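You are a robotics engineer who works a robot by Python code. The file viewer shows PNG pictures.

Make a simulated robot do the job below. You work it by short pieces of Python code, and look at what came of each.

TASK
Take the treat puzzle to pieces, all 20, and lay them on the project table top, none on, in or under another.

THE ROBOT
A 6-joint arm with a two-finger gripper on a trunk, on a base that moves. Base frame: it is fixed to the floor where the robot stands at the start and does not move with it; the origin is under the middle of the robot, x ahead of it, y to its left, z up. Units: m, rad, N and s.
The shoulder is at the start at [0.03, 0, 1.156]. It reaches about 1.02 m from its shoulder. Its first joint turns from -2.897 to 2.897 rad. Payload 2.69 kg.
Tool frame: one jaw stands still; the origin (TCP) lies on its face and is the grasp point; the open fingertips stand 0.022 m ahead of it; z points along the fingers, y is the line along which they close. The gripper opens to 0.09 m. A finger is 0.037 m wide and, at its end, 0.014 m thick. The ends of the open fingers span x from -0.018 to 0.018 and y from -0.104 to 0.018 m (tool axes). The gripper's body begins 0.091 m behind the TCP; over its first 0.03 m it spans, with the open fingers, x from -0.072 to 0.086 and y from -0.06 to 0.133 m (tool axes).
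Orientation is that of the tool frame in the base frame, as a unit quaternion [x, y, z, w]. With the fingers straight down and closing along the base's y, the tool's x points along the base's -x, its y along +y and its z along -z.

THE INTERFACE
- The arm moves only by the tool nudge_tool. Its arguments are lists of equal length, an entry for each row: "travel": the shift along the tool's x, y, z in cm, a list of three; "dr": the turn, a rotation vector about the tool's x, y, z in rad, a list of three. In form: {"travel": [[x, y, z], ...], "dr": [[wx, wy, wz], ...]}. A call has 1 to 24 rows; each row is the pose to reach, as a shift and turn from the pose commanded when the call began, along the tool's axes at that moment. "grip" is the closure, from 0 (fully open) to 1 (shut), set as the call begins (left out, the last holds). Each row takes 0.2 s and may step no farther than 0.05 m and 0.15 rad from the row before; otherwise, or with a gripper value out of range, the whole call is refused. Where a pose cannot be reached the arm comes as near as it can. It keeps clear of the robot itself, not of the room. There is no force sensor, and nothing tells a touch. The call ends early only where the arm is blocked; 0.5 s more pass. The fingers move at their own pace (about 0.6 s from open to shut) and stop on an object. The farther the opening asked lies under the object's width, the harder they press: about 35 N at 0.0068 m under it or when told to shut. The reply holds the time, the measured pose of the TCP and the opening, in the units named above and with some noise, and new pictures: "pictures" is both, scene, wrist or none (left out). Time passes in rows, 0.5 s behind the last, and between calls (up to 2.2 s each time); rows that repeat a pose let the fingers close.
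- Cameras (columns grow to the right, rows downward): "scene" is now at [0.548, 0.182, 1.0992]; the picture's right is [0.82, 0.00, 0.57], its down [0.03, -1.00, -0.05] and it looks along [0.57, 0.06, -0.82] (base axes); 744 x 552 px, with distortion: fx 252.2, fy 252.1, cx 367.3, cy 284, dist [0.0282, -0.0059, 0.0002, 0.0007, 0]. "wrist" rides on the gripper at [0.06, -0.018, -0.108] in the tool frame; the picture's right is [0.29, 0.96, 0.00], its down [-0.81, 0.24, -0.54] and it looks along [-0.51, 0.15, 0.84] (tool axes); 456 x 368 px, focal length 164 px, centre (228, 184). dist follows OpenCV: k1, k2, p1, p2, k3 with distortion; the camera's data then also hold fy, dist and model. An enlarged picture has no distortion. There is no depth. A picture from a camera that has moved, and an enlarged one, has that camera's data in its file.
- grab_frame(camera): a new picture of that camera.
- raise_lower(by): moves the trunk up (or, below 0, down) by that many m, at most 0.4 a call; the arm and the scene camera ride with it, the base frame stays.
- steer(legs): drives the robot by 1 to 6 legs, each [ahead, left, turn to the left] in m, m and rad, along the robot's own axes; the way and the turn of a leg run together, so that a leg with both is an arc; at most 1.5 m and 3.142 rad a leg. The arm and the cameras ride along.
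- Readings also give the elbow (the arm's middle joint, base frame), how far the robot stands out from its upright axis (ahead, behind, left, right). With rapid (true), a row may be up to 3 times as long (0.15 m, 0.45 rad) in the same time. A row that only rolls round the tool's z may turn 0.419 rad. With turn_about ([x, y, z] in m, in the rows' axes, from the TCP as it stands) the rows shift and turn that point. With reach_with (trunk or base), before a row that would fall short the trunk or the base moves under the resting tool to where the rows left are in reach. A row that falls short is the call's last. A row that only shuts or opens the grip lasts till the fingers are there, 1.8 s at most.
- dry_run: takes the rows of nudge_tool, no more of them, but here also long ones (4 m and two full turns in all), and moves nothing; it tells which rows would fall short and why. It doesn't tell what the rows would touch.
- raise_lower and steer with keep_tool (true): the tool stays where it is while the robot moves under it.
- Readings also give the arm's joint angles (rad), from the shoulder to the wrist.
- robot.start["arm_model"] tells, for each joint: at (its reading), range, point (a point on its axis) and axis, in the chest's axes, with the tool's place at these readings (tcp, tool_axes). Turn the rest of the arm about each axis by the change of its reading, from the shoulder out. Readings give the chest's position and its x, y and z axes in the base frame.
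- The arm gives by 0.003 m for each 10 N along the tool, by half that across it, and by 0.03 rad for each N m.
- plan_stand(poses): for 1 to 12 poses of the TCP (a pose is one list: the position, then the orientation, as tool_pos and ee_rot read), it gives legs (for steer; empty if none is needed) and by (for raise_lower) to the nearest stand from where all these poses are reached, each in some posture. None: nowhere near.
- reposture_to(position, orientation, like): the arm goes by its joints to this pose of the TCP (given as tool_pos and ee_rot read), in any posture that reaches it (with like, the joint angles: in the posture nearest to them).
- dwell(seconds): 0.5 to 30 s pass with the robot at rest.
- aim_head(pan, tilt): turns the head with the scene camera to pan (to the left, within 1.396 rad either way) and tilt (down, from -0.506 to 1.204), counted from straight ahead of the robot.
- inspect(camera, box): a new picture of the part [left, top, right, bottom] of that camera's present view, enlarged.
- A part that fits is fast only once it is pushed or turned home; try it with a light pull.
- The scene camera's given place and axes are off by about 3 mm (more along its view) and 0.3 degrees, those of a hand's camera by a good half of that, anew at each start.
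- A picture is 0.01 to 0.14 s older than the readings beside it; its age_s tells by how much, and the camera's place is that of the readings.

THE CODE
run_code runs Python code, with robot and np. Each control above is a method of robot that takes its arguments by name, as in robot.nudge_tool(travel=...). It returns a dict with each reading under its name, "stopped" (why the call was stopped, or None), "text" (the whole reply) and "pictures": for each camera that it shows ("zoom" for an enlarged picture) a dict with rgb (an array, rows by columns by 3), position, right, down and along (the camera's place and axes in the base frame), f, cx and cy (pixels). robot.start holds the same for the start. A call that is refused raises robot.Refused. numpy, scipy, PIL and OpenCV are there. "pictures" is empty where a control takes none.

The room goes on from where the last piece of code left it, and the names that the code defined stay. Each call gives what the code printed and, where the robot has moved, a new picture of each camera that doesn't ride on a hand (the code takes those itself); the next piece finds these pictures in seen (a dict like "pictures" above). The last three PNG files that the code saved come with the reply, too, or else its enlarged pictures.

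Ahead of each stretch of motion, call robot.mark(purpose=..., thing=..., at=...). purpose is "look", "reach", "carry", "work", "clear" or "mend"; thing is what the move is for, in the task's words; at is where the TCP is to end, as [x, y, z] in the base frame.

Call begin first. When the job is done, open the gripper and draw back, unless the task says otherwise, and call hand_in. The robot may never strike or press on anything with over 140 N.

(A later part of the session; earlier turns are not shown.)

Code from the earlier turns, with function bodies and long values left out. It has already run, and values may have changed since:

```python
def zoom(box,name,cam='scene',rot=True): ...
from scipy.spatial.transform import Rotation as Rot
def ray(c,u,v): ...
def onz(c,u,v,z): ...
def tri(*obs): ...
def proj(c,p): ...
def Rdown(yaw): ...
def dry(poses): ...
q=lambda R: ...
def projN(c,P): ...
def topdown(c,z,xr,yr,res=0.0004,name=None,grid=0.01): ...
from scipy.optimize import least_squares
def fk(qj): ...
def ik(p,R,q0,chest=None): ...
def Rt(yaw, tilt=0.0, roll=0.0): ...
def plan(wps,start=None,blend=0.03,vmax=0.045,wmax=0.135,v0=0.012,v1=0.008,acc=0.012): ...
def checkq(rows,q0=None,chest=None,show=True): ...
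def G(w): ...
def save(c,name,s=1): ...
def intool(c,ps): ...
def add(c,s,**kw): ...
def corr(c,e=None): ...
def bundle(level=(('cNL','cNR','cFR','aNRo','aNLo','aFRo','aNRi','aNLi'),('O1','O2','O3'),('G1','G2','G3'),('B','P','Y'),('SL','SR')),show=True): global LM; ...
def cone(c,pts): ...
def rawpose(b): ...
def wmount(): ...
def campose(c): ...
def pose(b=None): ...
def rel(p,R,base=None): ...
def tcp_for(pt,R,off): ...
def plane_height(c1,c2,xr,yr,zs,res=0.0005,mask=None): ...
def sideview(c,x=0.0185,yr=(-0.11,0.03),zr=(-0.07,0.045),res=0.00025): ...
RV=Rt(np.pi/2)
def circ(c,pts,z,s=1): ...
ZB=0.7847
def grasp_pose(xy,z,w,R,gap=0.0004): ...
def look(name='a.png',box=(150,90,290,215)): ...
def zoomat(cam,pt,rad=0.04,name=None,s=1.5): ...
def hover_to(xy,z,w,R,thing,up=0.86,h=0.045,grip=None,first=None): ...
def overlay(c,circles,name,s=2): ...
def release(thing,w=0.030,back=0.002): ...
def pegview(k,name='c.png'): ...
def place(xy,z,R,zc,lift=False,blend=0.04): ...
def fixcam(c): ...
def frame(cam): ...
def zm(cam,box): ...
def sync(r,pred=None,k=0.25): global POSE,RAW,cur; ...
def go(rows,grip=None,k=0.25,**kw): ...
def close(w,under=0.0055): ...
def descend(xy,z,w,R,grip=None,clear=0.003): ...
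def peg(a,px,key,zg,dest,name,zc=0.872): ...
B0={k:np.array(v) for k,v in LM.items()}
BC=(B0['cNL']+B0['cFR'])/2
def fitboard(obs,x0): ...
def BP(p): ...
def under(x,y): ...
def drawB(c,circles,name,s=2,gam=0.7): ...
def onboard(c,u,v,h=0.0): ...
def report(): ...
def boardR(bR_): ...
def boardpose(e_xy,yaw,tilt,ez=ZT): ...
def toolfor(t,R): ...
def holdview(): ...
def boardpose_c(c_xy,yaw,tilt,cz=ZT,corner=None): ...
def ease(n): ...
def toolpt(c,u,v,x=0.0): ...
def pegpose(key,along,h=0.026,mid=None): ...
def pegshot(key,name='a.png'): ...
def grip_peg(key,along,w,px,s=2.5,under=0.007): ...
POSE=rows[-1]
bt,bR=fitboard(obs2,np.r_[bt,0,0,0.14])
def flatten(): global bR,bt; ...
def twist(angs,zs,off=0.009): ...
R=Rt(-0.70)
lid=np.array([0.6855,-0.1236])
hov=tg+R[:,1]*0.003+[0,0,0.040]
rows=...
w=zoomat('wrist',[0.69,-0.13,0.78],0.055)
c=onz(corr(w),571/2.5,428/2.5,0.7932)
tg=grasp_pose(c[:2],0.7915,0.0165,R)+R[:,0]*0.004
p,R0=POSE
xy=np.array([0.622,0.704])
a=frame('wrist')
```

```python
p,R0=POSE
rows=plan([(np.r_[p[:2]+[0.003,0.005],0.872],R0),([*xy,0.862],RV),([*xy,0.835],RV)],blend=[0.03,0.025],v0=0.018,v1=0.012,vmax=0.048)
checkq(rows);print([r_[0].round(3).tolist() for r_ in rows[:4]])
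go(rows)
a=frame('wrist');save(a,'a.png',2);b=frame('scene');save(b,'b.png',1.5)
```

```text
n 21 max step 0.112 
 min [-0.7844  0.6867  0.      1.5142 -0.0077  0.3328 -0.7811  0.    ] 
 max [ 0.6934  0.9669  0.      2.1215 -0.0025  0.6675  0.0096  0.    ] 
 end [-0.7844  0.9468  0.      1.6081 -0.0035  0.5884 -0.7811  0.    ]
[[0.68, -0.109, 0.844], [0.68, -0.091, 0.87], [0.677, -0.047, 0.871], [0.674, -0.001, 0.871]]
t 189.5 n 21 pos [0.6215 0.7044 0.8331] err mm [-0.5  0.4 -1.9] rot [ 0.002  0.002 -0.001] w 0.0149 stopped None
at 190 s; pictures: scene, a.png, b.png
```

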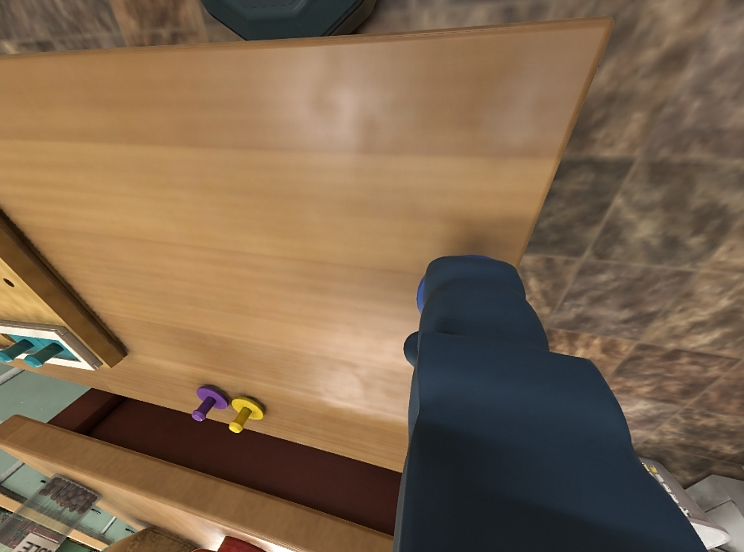

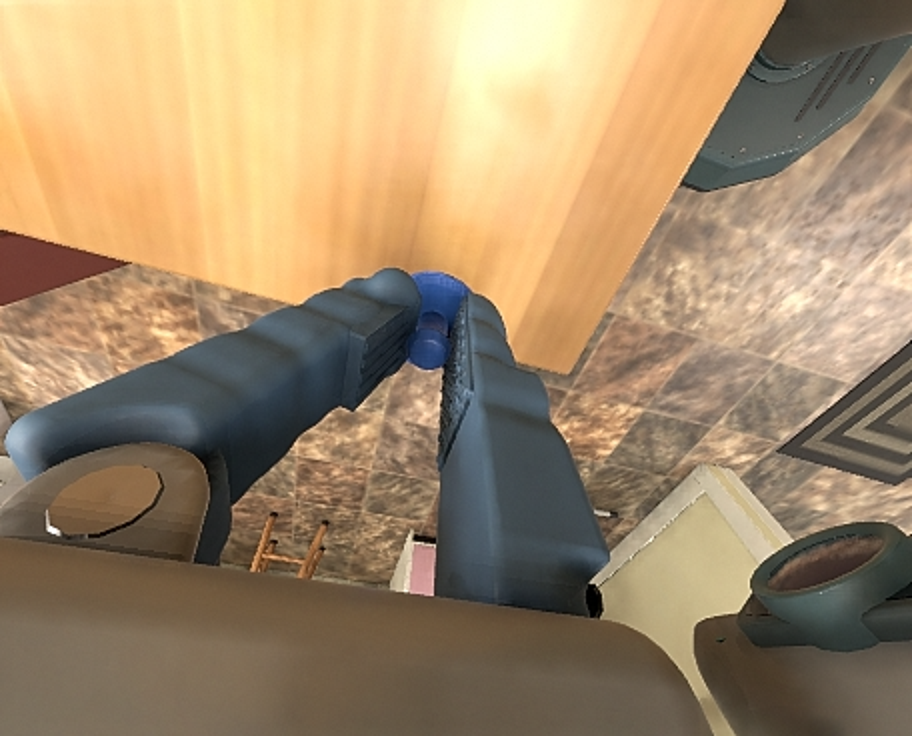

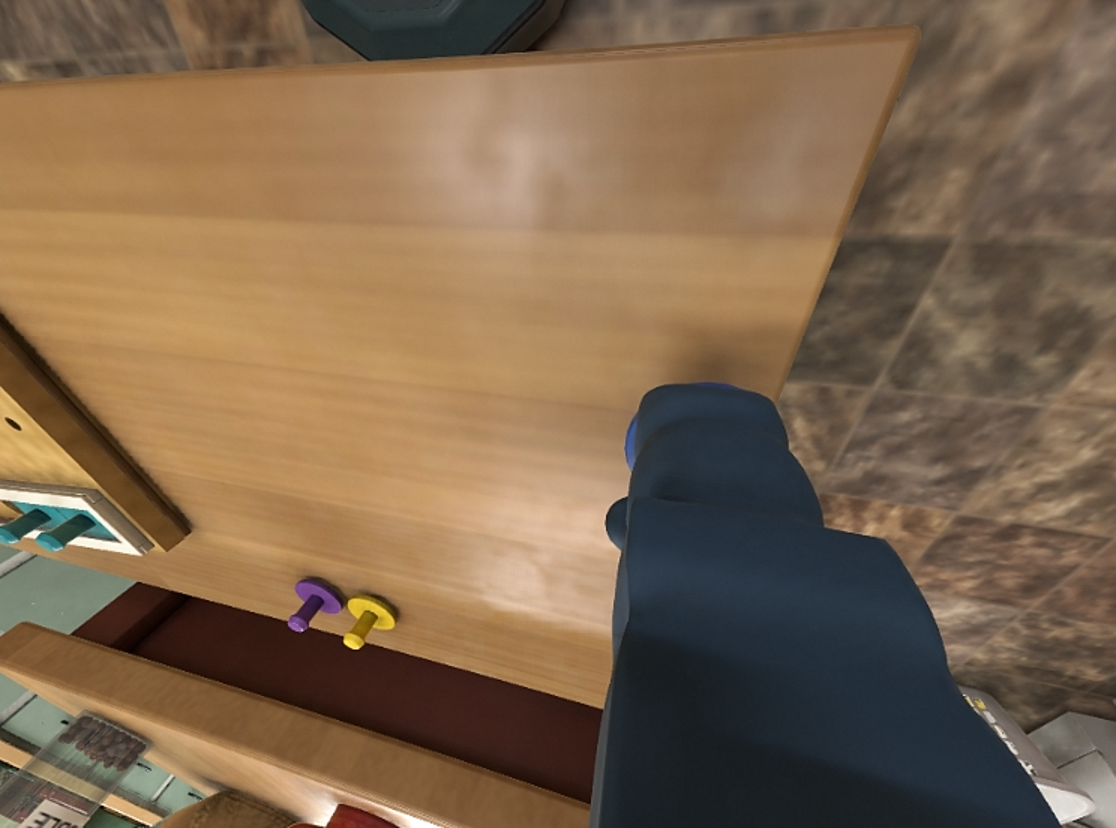

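```python
for u,v in [(0,230),(130,262),(290,302),(520,363),(573,373),(680,185),(780,5)]: print('w',onz(corr(a),u/2,v/2,0.758))
for u,v in [(920,28),(780,400),(0,84),(500,55),(140,582),(600,706)]: print('s',onz(corr(b),u/1.5,v/1.5,0.758))
for u,v in [(778,450),(900,485),(705,467),(597,583),(790,545),(690,188),(775,180)]: print('floor',onz(corr(a),u/2,v/2,0.0))
print('lids',onz(corr(b),318/1.5,595/1.5,0.766),onz(corr(b),371/1.5,612/1.5,0.766))
```

```text
w [0.8605 0.745  0.758 ]
w [0.7987 0.7436 0.758 ]
w [0.7131 0.7422 0.758 ]
w [0.5655 0.7423 0.758 ]
w [0.5279 0.7393 0.758 ]
w [0.5301 0.6233 0.758 ]
w [0.5322 0.5592 0.758 ]
s [0.5307 0.7401 0.758 ]
s [0.6372 0.7427 0.758 ]
s [0.5321 0.4052 0.758 ]
s [0.5306 0.6292 0.758 ]
s [0.9832 0.1304 0.758 ]
s [0.9705 0.6937 0.758 ]
floor [-0.9105  1.2246  0.    ]
floor [-1.6076  1.2452  0.    ]
floor [-0.6943  1.3962  0.    ]
floor [-0.7715  2.4268  0.    ]
floor [-1.5339  1.7734  0.    ]
floor [0.0526 0.5344 0.    ]
floor [-0.1397  0.4579  0.    ]
lids [0.8858 0.4279 0.766 ] [0.8919 0.4813 0.766 ]
at 190 s; pictures: none, as the robot has not moved
```

```python
go(plan([([*xy,0.803],RV),([*xy,0.7908],RV,0.007)],blend=0.005,v0=0.012,v1=0.003))
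look('a.png')
release('blue lid of the treat puzzle',back=0.003)
look('b.png')
```

```text
t 190.6 n 4 pos [0.6216 0.704  0.7916] err mm [-0.4 -0.   0.8] rot [ 0.001 -0.006 -0.001] w 0.0143 stopped None
t 191.6 n 2 pos [0.6171 0.7051 0.7907] err mm [-1.8  1.1 -0.2] rot [-0.002 -0.     0.001] w 0.0296 stopped None
at 192 s; pictures: scene, a.png, b.png
```

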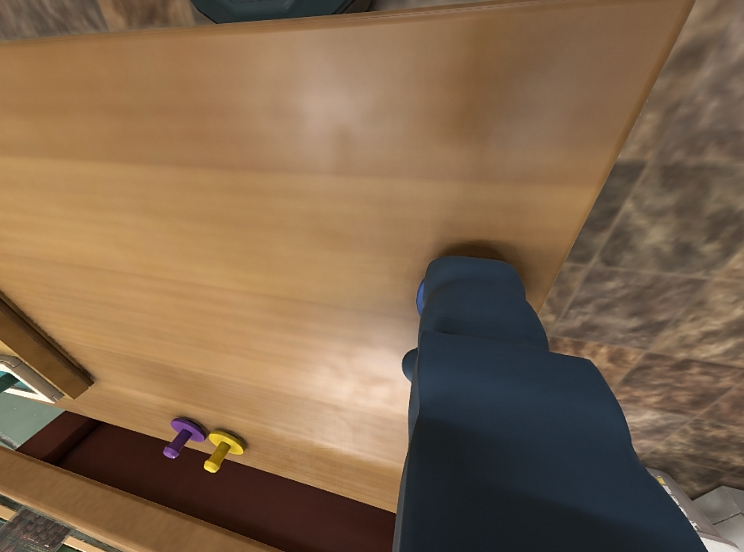

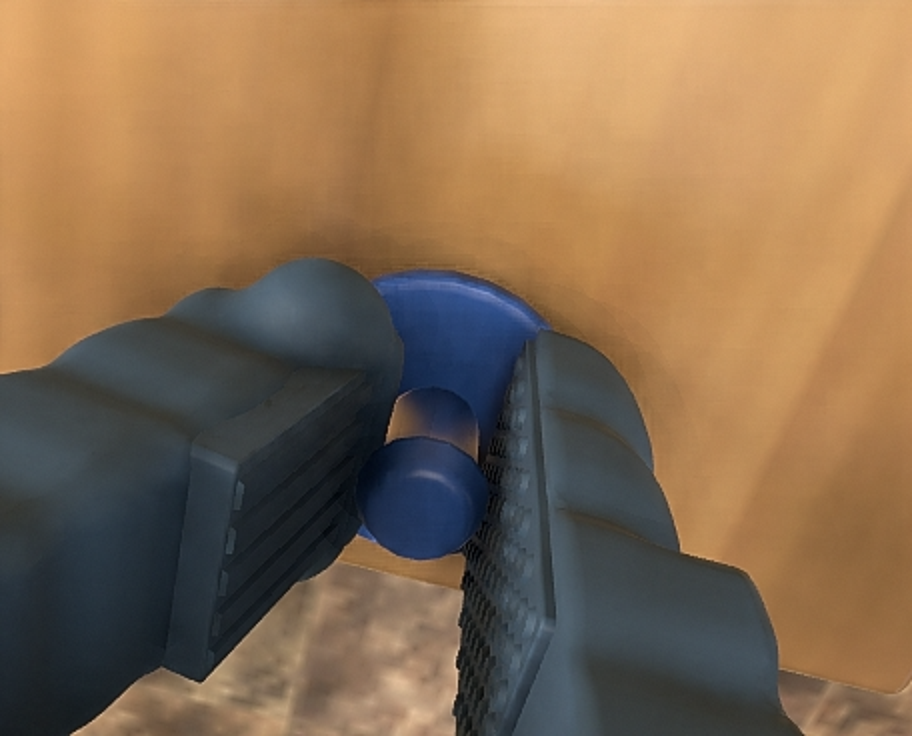

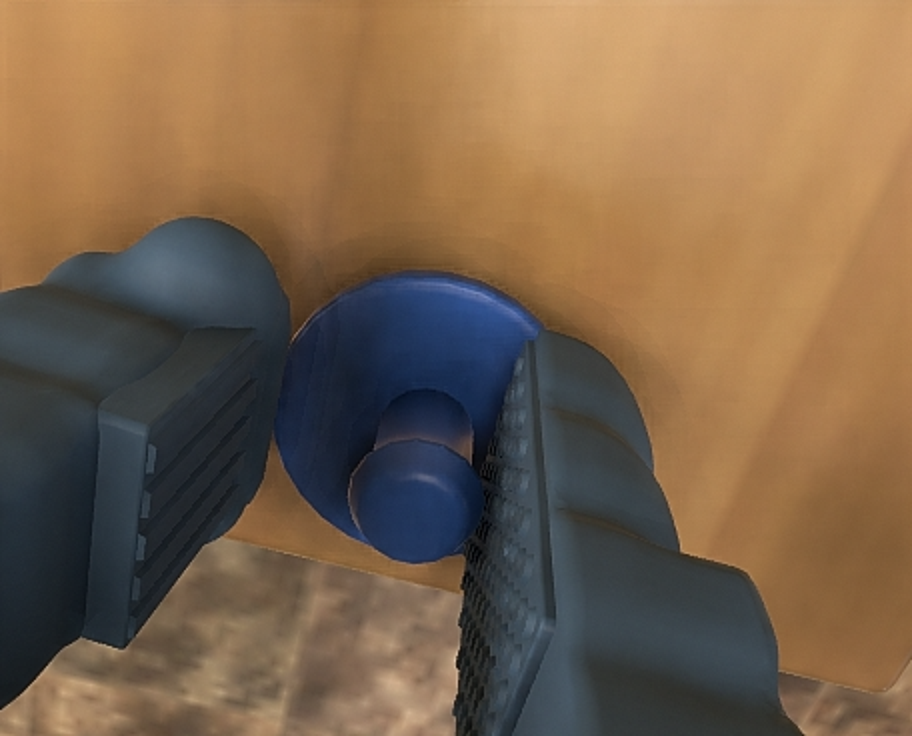

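```python
R=bR@Rt(np.pi/2);tg=BP([0.8452,0.290,0.8166])+R[:,1]*0.009
p,R0=POSE;hov=tg+R[:,1]*0.003+[0,0,0.032]
rows=plan([(np.r_[p[0]-0.003,p[1],0.856],R0),(np.r_[hov[:2],0.864],R),(hov,R)],blend=[0.03,0.02],v0=0.008,v1=0.008)
checkq(rows);print([r_[0].round(3).tolist() for r_ in rows[:4]])
robot.mark(purpose='reach',thing='first slider of the treat puzzle',at=tg.tolist())
go(rows,grip=G(0.030))
w=zoomat('wrist',BP([0.845,0.29,0.80]),0.06)
drawB(w,[(0.8452,0.290,0.8158,0.007),(0.8445,0.346,0.8158,0.007),(0.845,0.231,ZB,0.016)],'a.png',2.5,0.9)
a=frame('wrist');save(a,'b.png',2)
```

```text
n 16 max step 0.093 
 min [-0.7853  0.8004  0.      1.6116  0.0002  0.4867 -1.815   0.    ] 
 max [ 0.1237  0.9929  0.      1.8529  0.0039  0.6247 -0.7835  0.    ] 
 end [ 0.1237  0.9187  0.      1.6135  0.0036  0.6097 -1.815   0.    ]
[[0.618, 0.704, 0.804], [0.617, 0.704, 0.829], [0.622, 0.685, 0.855], [0.637, 0.645, 0.857]]
t 195.9 n 16 pos [0.7943 0.2188 0.8478] err mm [ 2.8  1.6 -0.8] rot [ 0.003  0.005 -0.005] w 0.0296 stopped None
at 196 s; pictures: scene, a.png, b.png
```

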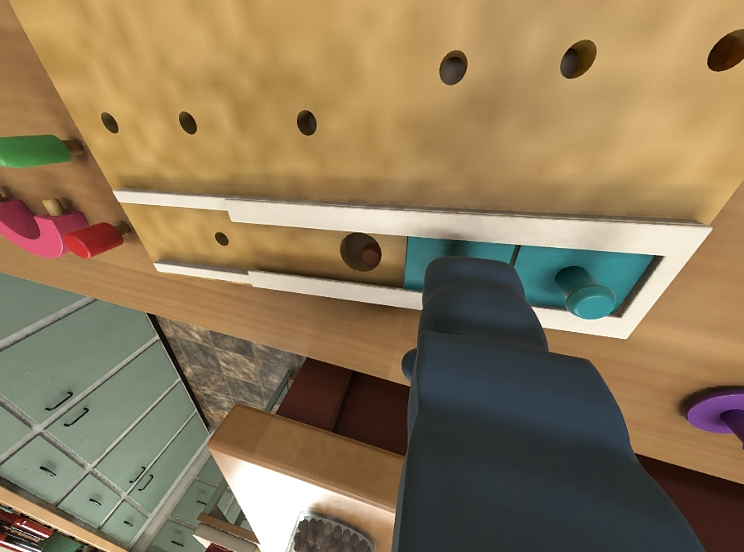

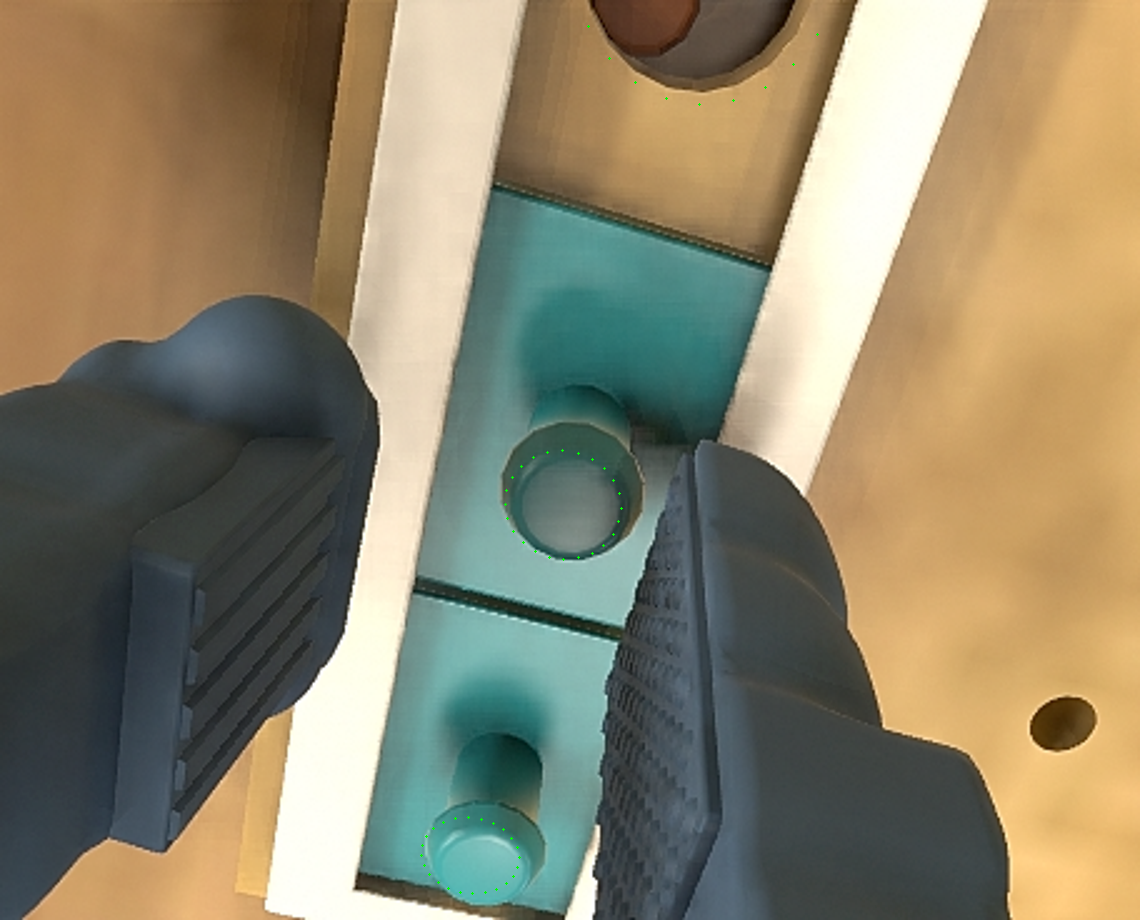

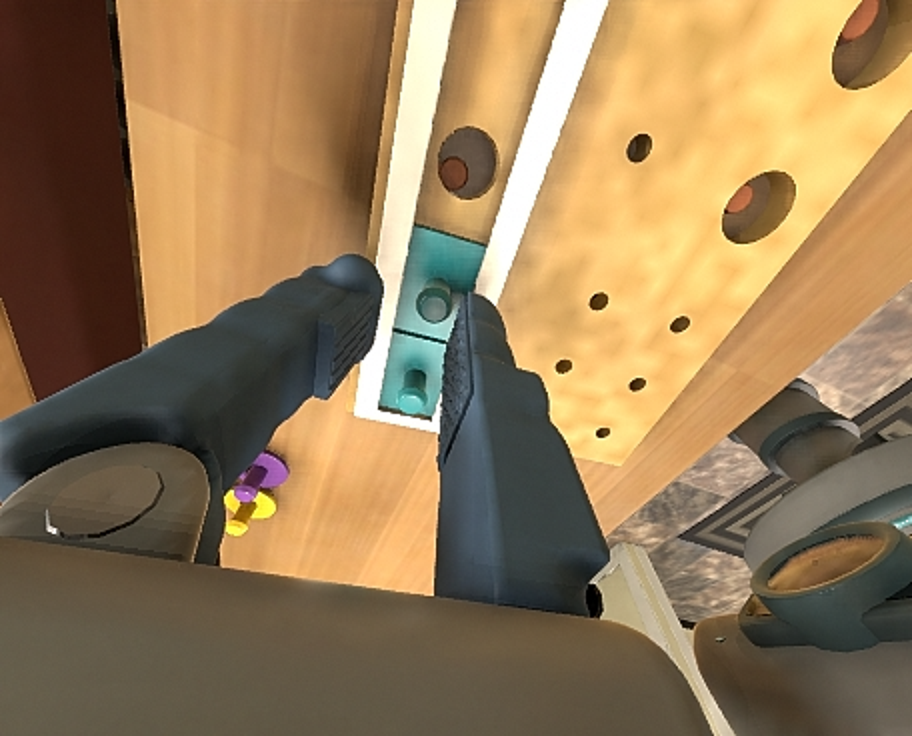

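```python
def fit2d(obs):
    global bt,bR
    def f(x):
        R=Rot.from_euler('z',x[2]).as_matrix()
        return np.concatenate([proj(corr(c),np.r_[x[:2],BC[2]]+R@((B0[k] if isinstance(k,str) else np.array(k))-BC))-np.array(uv)/s for c,s,k,uv in obs])
    s=least_squares(f,[bt[0],bt[1],np.arctan2(bR[1,0],bR[0,0])],loss='soft_l1',f_scale=1)
    print('res',f(s.x).reshape(-1,2).round(1).tolist());print('was',bt,np.degrees(np.arctan2(bR[1,0],bR[0,0])),'now',s.x[:2],np.degrees(s.x[2]))
    bt=np.r_[s.x[:2],BC[2]];bR=Rot.from_euler('z',s.x[2]).as_matrix()
fit2d([(a,2,'hA2',(639,148)),(a,2,'hG3',(598,301)),(a,2,'hO2',(680,324)),(a,2,'hO3',(563,366)),(a,2,'hG1',(637,384)),(a,2,'hO1',(603,432)),(a,2,'wY',(759,207)),(a,2,'cNL',(621,465))])
print('knob',onboard(w,570/2.5,507/2.5,0.031),'knob2',onboard(w,483/2.5,864/2.5,0.031))
for u,v in [(495,189),(770,267),(416,578),(620,627),(414,592),(360,875)]: print('plate',onboard(w,u/2.5,v/2.5,0.005))
for u,v in [(527,0),(355,890),(853,0),(722,435),(985,0),(815,490),(398,0),(267,910)]: print('lip',onboard(w,u/2.5,v/2.5,0.0096))
print('well',onboard(a,467/2,163/2,0))
```

```text
res [[-0.2, -0.5], [0.5, -0.2], [0.1, -0.2], [0.5, -0.5], [0.2, -0.1], [0.0, 0.1], [-1.2, 1.6], [-0.0, 0.1]]
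was [0.7471 0.1403 0.7846] 6.867103918598898 now [0.7472 0.1391] 7.630301086601755
knob [0.8454 0.2903 0.8156] knob2 [0.8442 0.3474 0.8156]
plate [0.8634 0.2626 0.7896]
plate [0.8273 0.2619 0.7896]
plate [0.8634 0.3183 0.7896]
plate [0.8321 0.3179 0.7896]
plate [0.8632 0.3207 0.7896]
plate [0.8627 0.3769 0.7896]
lip [0.8638 0.2412 0.7942]
lip [0.8627 0.3764 0.7942]
lip [0.8283 0.2311 0.7942]
lip [0.8271 0.2835 0.7942]
lip [0.814  0.2269 0.7942]
lip [0.8123 0.2875 0.7942]
lip [0.8778 0.2453 0.7942]
lip [0.8765 0.385  0.7942]
well [0.8465 0.2315 0.7846]
at 196 s; pictures: none, as the robot has not moved
```

```python
R=bR@Rt(np.pi/2);tg=BP([0.8454,0.2903,0.8166])+R[:,1]*0.0088
go(plan([(tg+R[:,1]*0.002-R[:,2]*0.010,R),(tg,R)],blend=0.005,v1=0.004,acc=0.008),k=0.1)
go([POSE]*2,grip=G(0.017-0.006),k=0.1)
look('a.png')
p,R0=POSE;end=p+bR@np.array([0.0003,0.113-0.2903,0])
robot.mark(purpose='work',thing='first slider of the treat puzzle',at=end.tolist())
go(plan([(end,R0,0.025)],v0=0.006,v1=0.006,acc=0.008),k=0.1)
look('b.png');a=frame('wrist');save(a,'c.png',2)
```

```text
t 196.9 n 3 pos [0.7929 0.2187 0.8186] err mm [-1.   1.3  2. ] rot [-0.001 -0.003 -0.003] w 0.0296 stopped None
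t 197.8 n 2 pos [0.7929 0.2179 0.8175] err mm [-0.9  0.4  0.7] rot [-0.     0.006 -0.003] w 0.0151 stopped None
t 200.0 n 9 pos [0.8174 0.0426 0.8172] err mm [-0.1  0.8  0.3] rot [ 0.002  0.003 -0.004] w 0.0151 stopped None
at 200 s; pictures: scene, a.png, b.png, c.png
```

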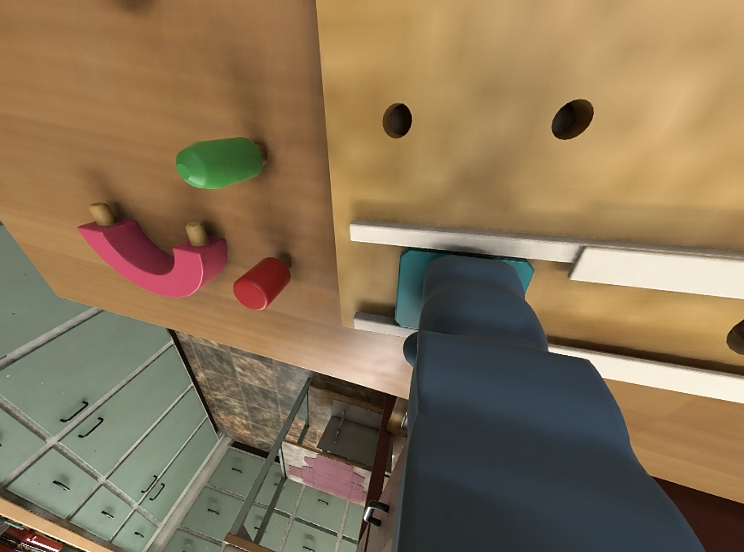

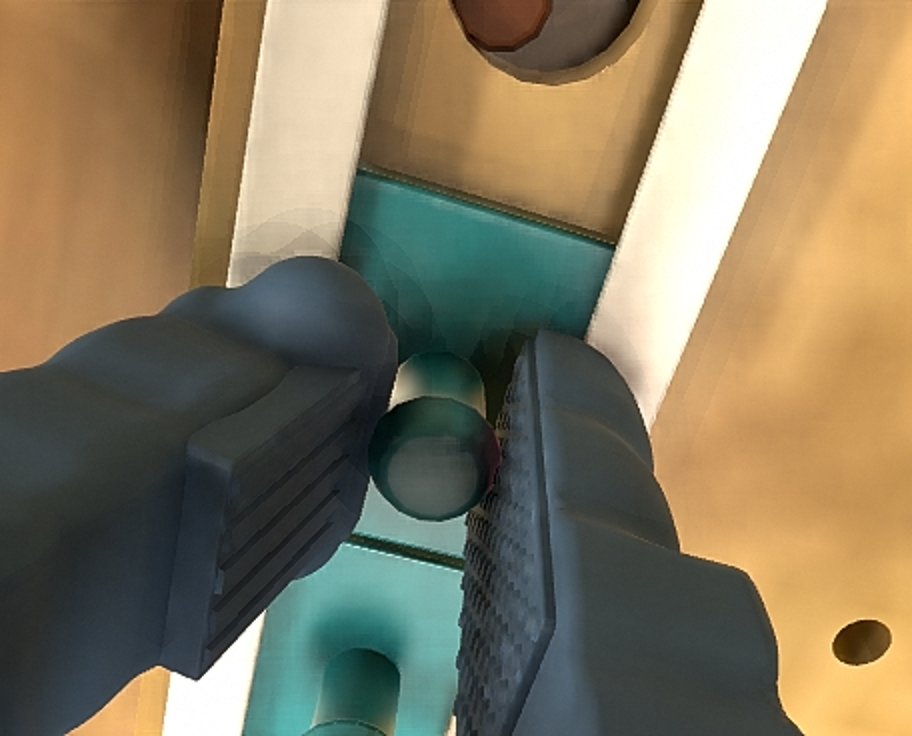

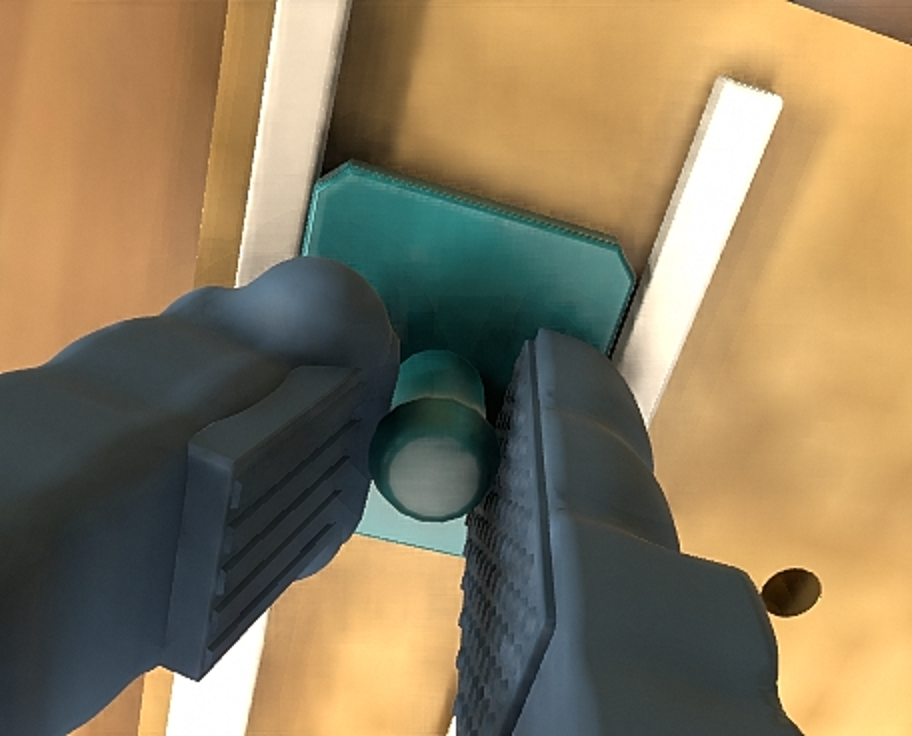

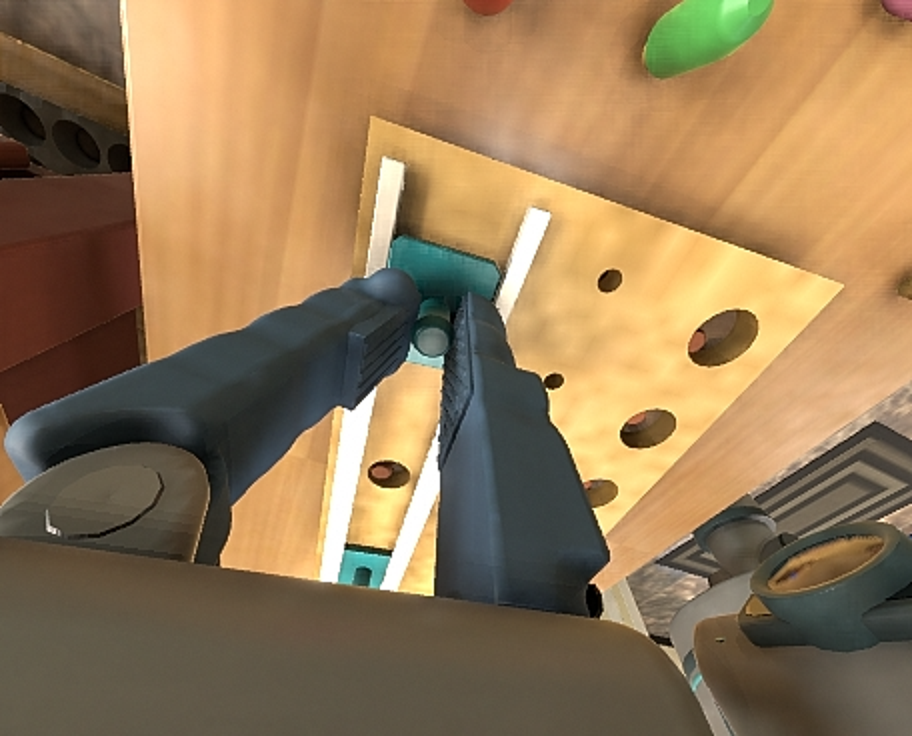

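```python
p,R0=POSE;RS=Rt(0.0)
xyA=np.array([0.686,0.708]);tA=np.r_[xyA,0.7922]+RS[:,1]*0.0085
robot.mark(purpose='carry',thing='first slider of the treat puzzle',at=tA.tolist())
go(plan([(p+[0,0,0.008],R0,0.006),(p+[0,0,0.026],R0)],blend=0.003,v0=0.004,v1=0.012))
look('b.png');a=frame('wrist');drawB(a,[(*B0[k],0.004) for k in('hA1','hole')]+[(*B0[k],0.016) for k in('wB','wP')]+[(*B0['cNR'],0.001),(*B0['cFR'],0.001)],'c.png',2,1)
```

```text
t 200.9 n 3 pos [0.8174 0.0416 0.8441] err mm [-0.2 -0.3  1.2] rot [ 0.002  0.    -0.001] w 0.0147 stopped None
at 201 s; pictures: scene, b.png, c.png
```

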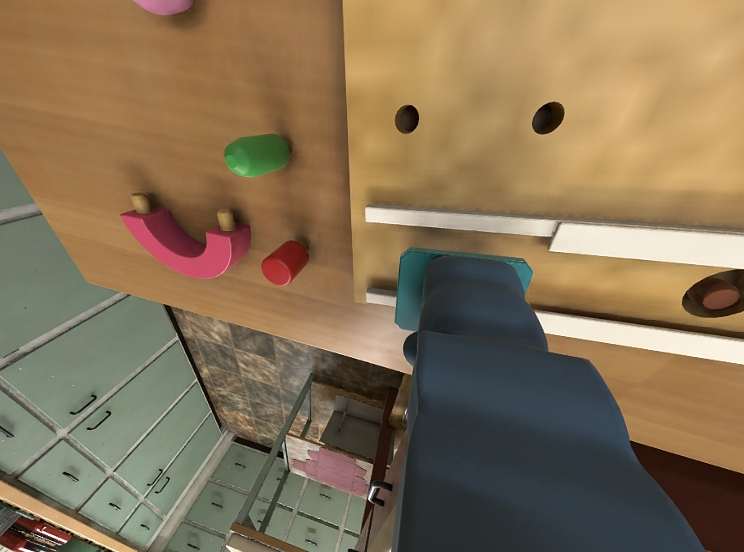

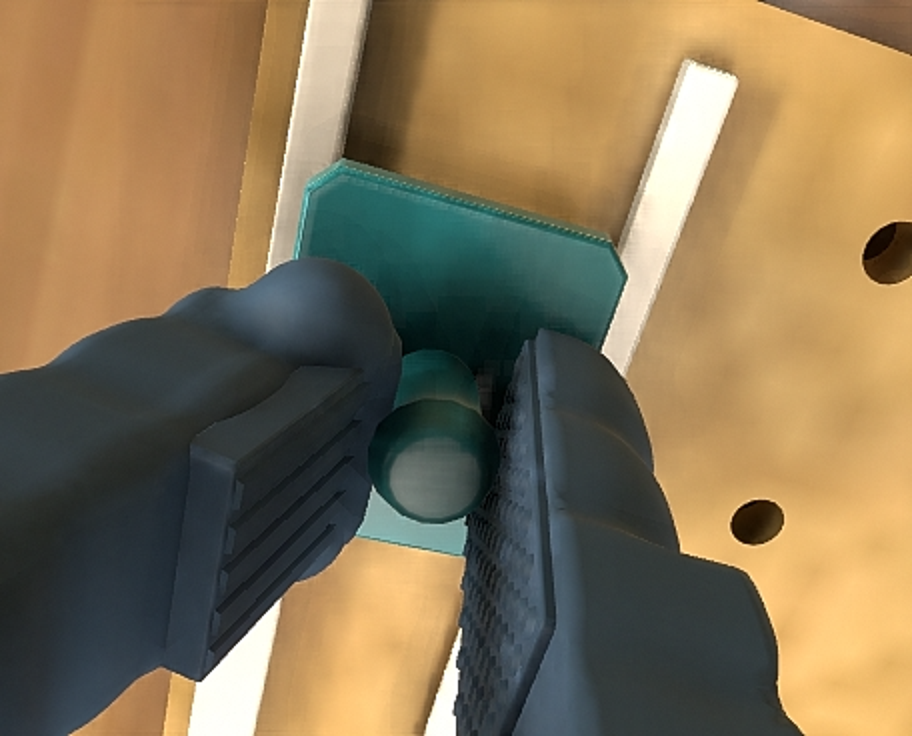

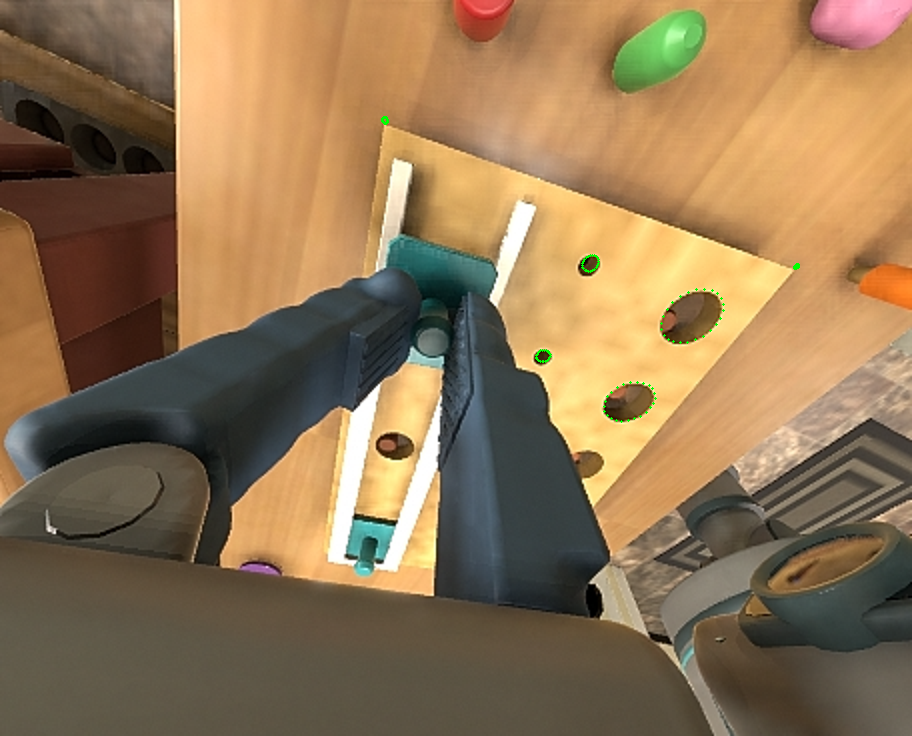

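```python
p,R0=POSE
rows=plan([(np.r_[p[:2],0.868],R0),([*tA[:2],0.852],RS),(tA+[0,0,0.012],RS),(tA,RS,0.007)],blend=[0.015,0.035,0.005],v0=0.014,v1=0.003,vmax=0.047)
checkq(rows);print([r_[0].round(3).tolist() for r_ in rows[-6:]])
go(rows)
look('a.png');a=frame('wrist');save(a,'b.png',2)
```

```text
n 20 max step 0.195 
 min [-0.7265  0.839   0.      1.3334 -0.0028  0.5433 -2.0751  0.    ] 
 max [ 0.3791  1.1189  0.      1.7588 -0.0011  0.7904  0.731   0.    ] 
 end [-0.7264  1.1189  0.      1.3502 -0.0028  0.6729  0.731   0.    ]
[[0.699, 0.65, 0.854], [0.691, 0.693, 0.852], [0.686, 0.716, 0.832], [0.686, 0.716, 0.809], [0.686, 0.716, 0.798], [0.686, 0.716, 0.792]]
t 205.2 n 20 pos [0.6849 0.7184 0.7929] err mm [-1.1  1.9  0.7] rot [ 0.004 -0.003  0.001] w 0.0147 stopped None
at 205 s; pictures: scene, a.png, b.png
```

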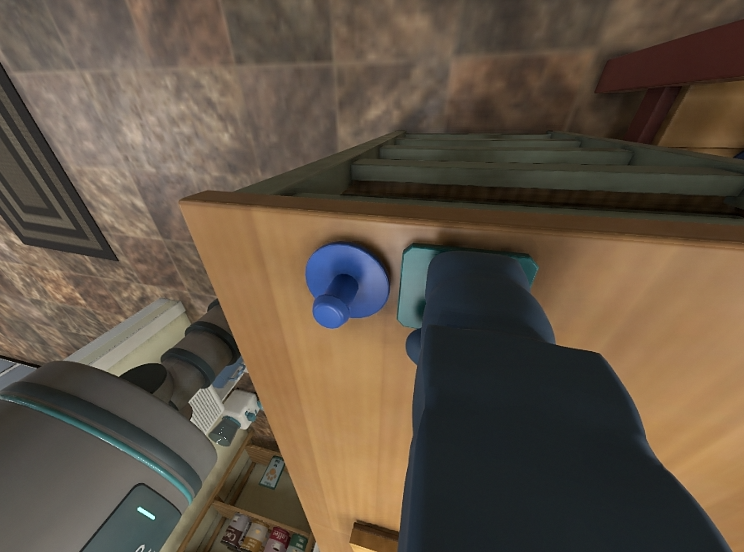

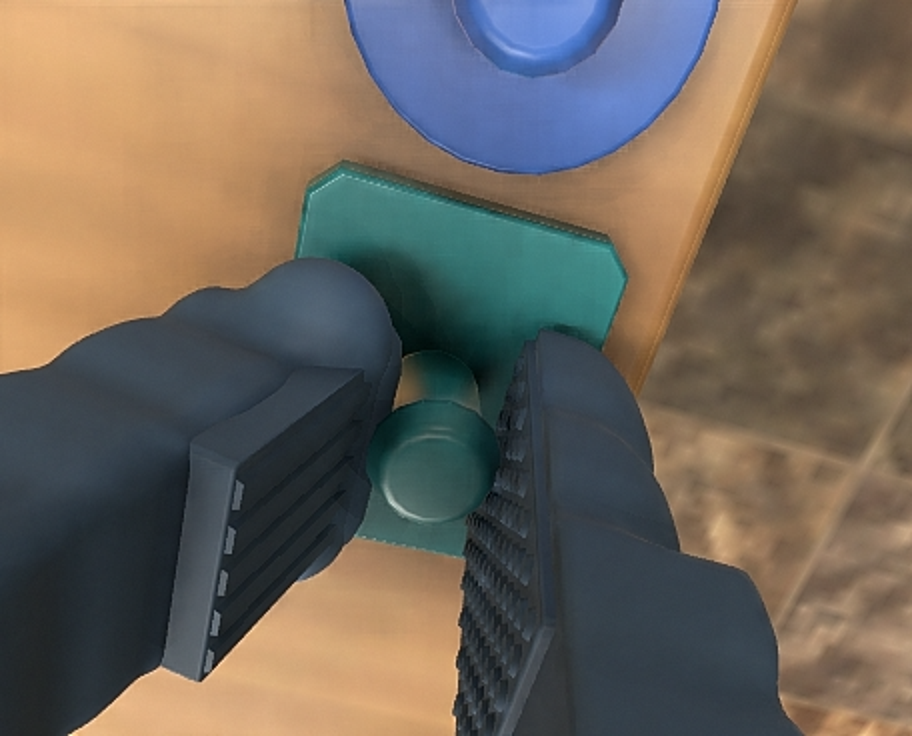

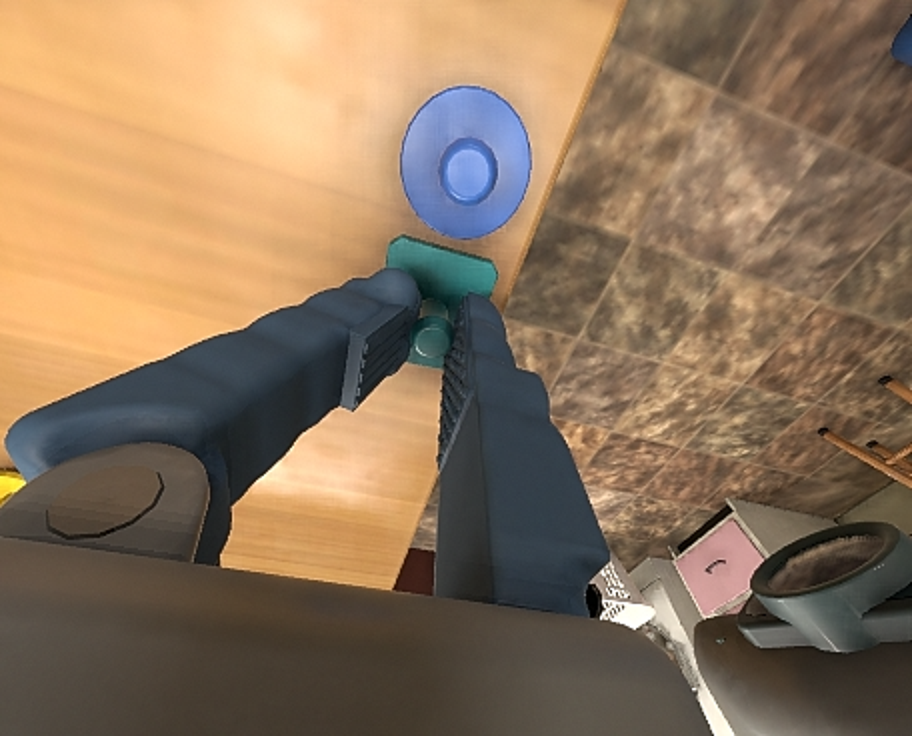

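```python
release('first slider of the treat puzzle',back=0.0035)
look('c.png')
R=bR@Rt(np.pi/2);tg=BP([0.8445,0.3474,0.8166])+R[:,1]*0.009
p,R0=POSE;hov=tg+R[:,1]*0.003+[0,0,0.032]
rows=plan([(np.r_[p[0],p[1]+0.002,0.856],R0),(np.r_[hov[:2],0.864],R),(hov,R)],blend=[0.03,0.02],v0=0.008,v1=0.008,wmax=0.145)
checkq(rows);print([r_[0].round(3).tolist() for r_ in rows[:4]])
robot.mark(purpose='reach',thing='second slider of the treat puzzle',at=tg.tolist())
go(rows,grip=G(0.030))
w=zoomat('wrist',BP([0.845,0.346,0.80]),0.06)
drawB(w,[(0.8445,0.3474,0.8158,0.007),(0.845,0.231,ZB,0.016)],'a.png',2.5,0.9)
a=frame('wrist');save(a,'b.png',2)
```

```text
t 206.8 n 2 pos [0.6861 0.7196 0.7903] err mm [ 0.4 -0.9 -2.1] rot [-0.007 -0.001  0.002] w 0.0296 stopped None
n 16 max step 0.21 
 min [-0.7269  0.8433  0.      1.3647  0.0005  0.5606 -1.7374  0.    ] 
 max [0.0324 1.0891 0.     1.7366 0.004  0.7225 0.7275 0.    ] 
 end [ 0.0324  0.895   0.      1.6681  0.004   0.5782 -1.7374  0.    ]
[[0.686, 0.721, 0.805], [0.686, 0.721, 0.83], [0.69, 0.701, 0.856], [0.698, 0.664, 0.857]]
t 211.1 n 16 pos [0.7814 0.2741 0.8483] err mm [-0.9  0.7 -0.3] rot [ 0.001  0.003 -0.004] w 0.0296 stopped None
at 211 s; pictures: scene, c.png, a.png, b.png
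```

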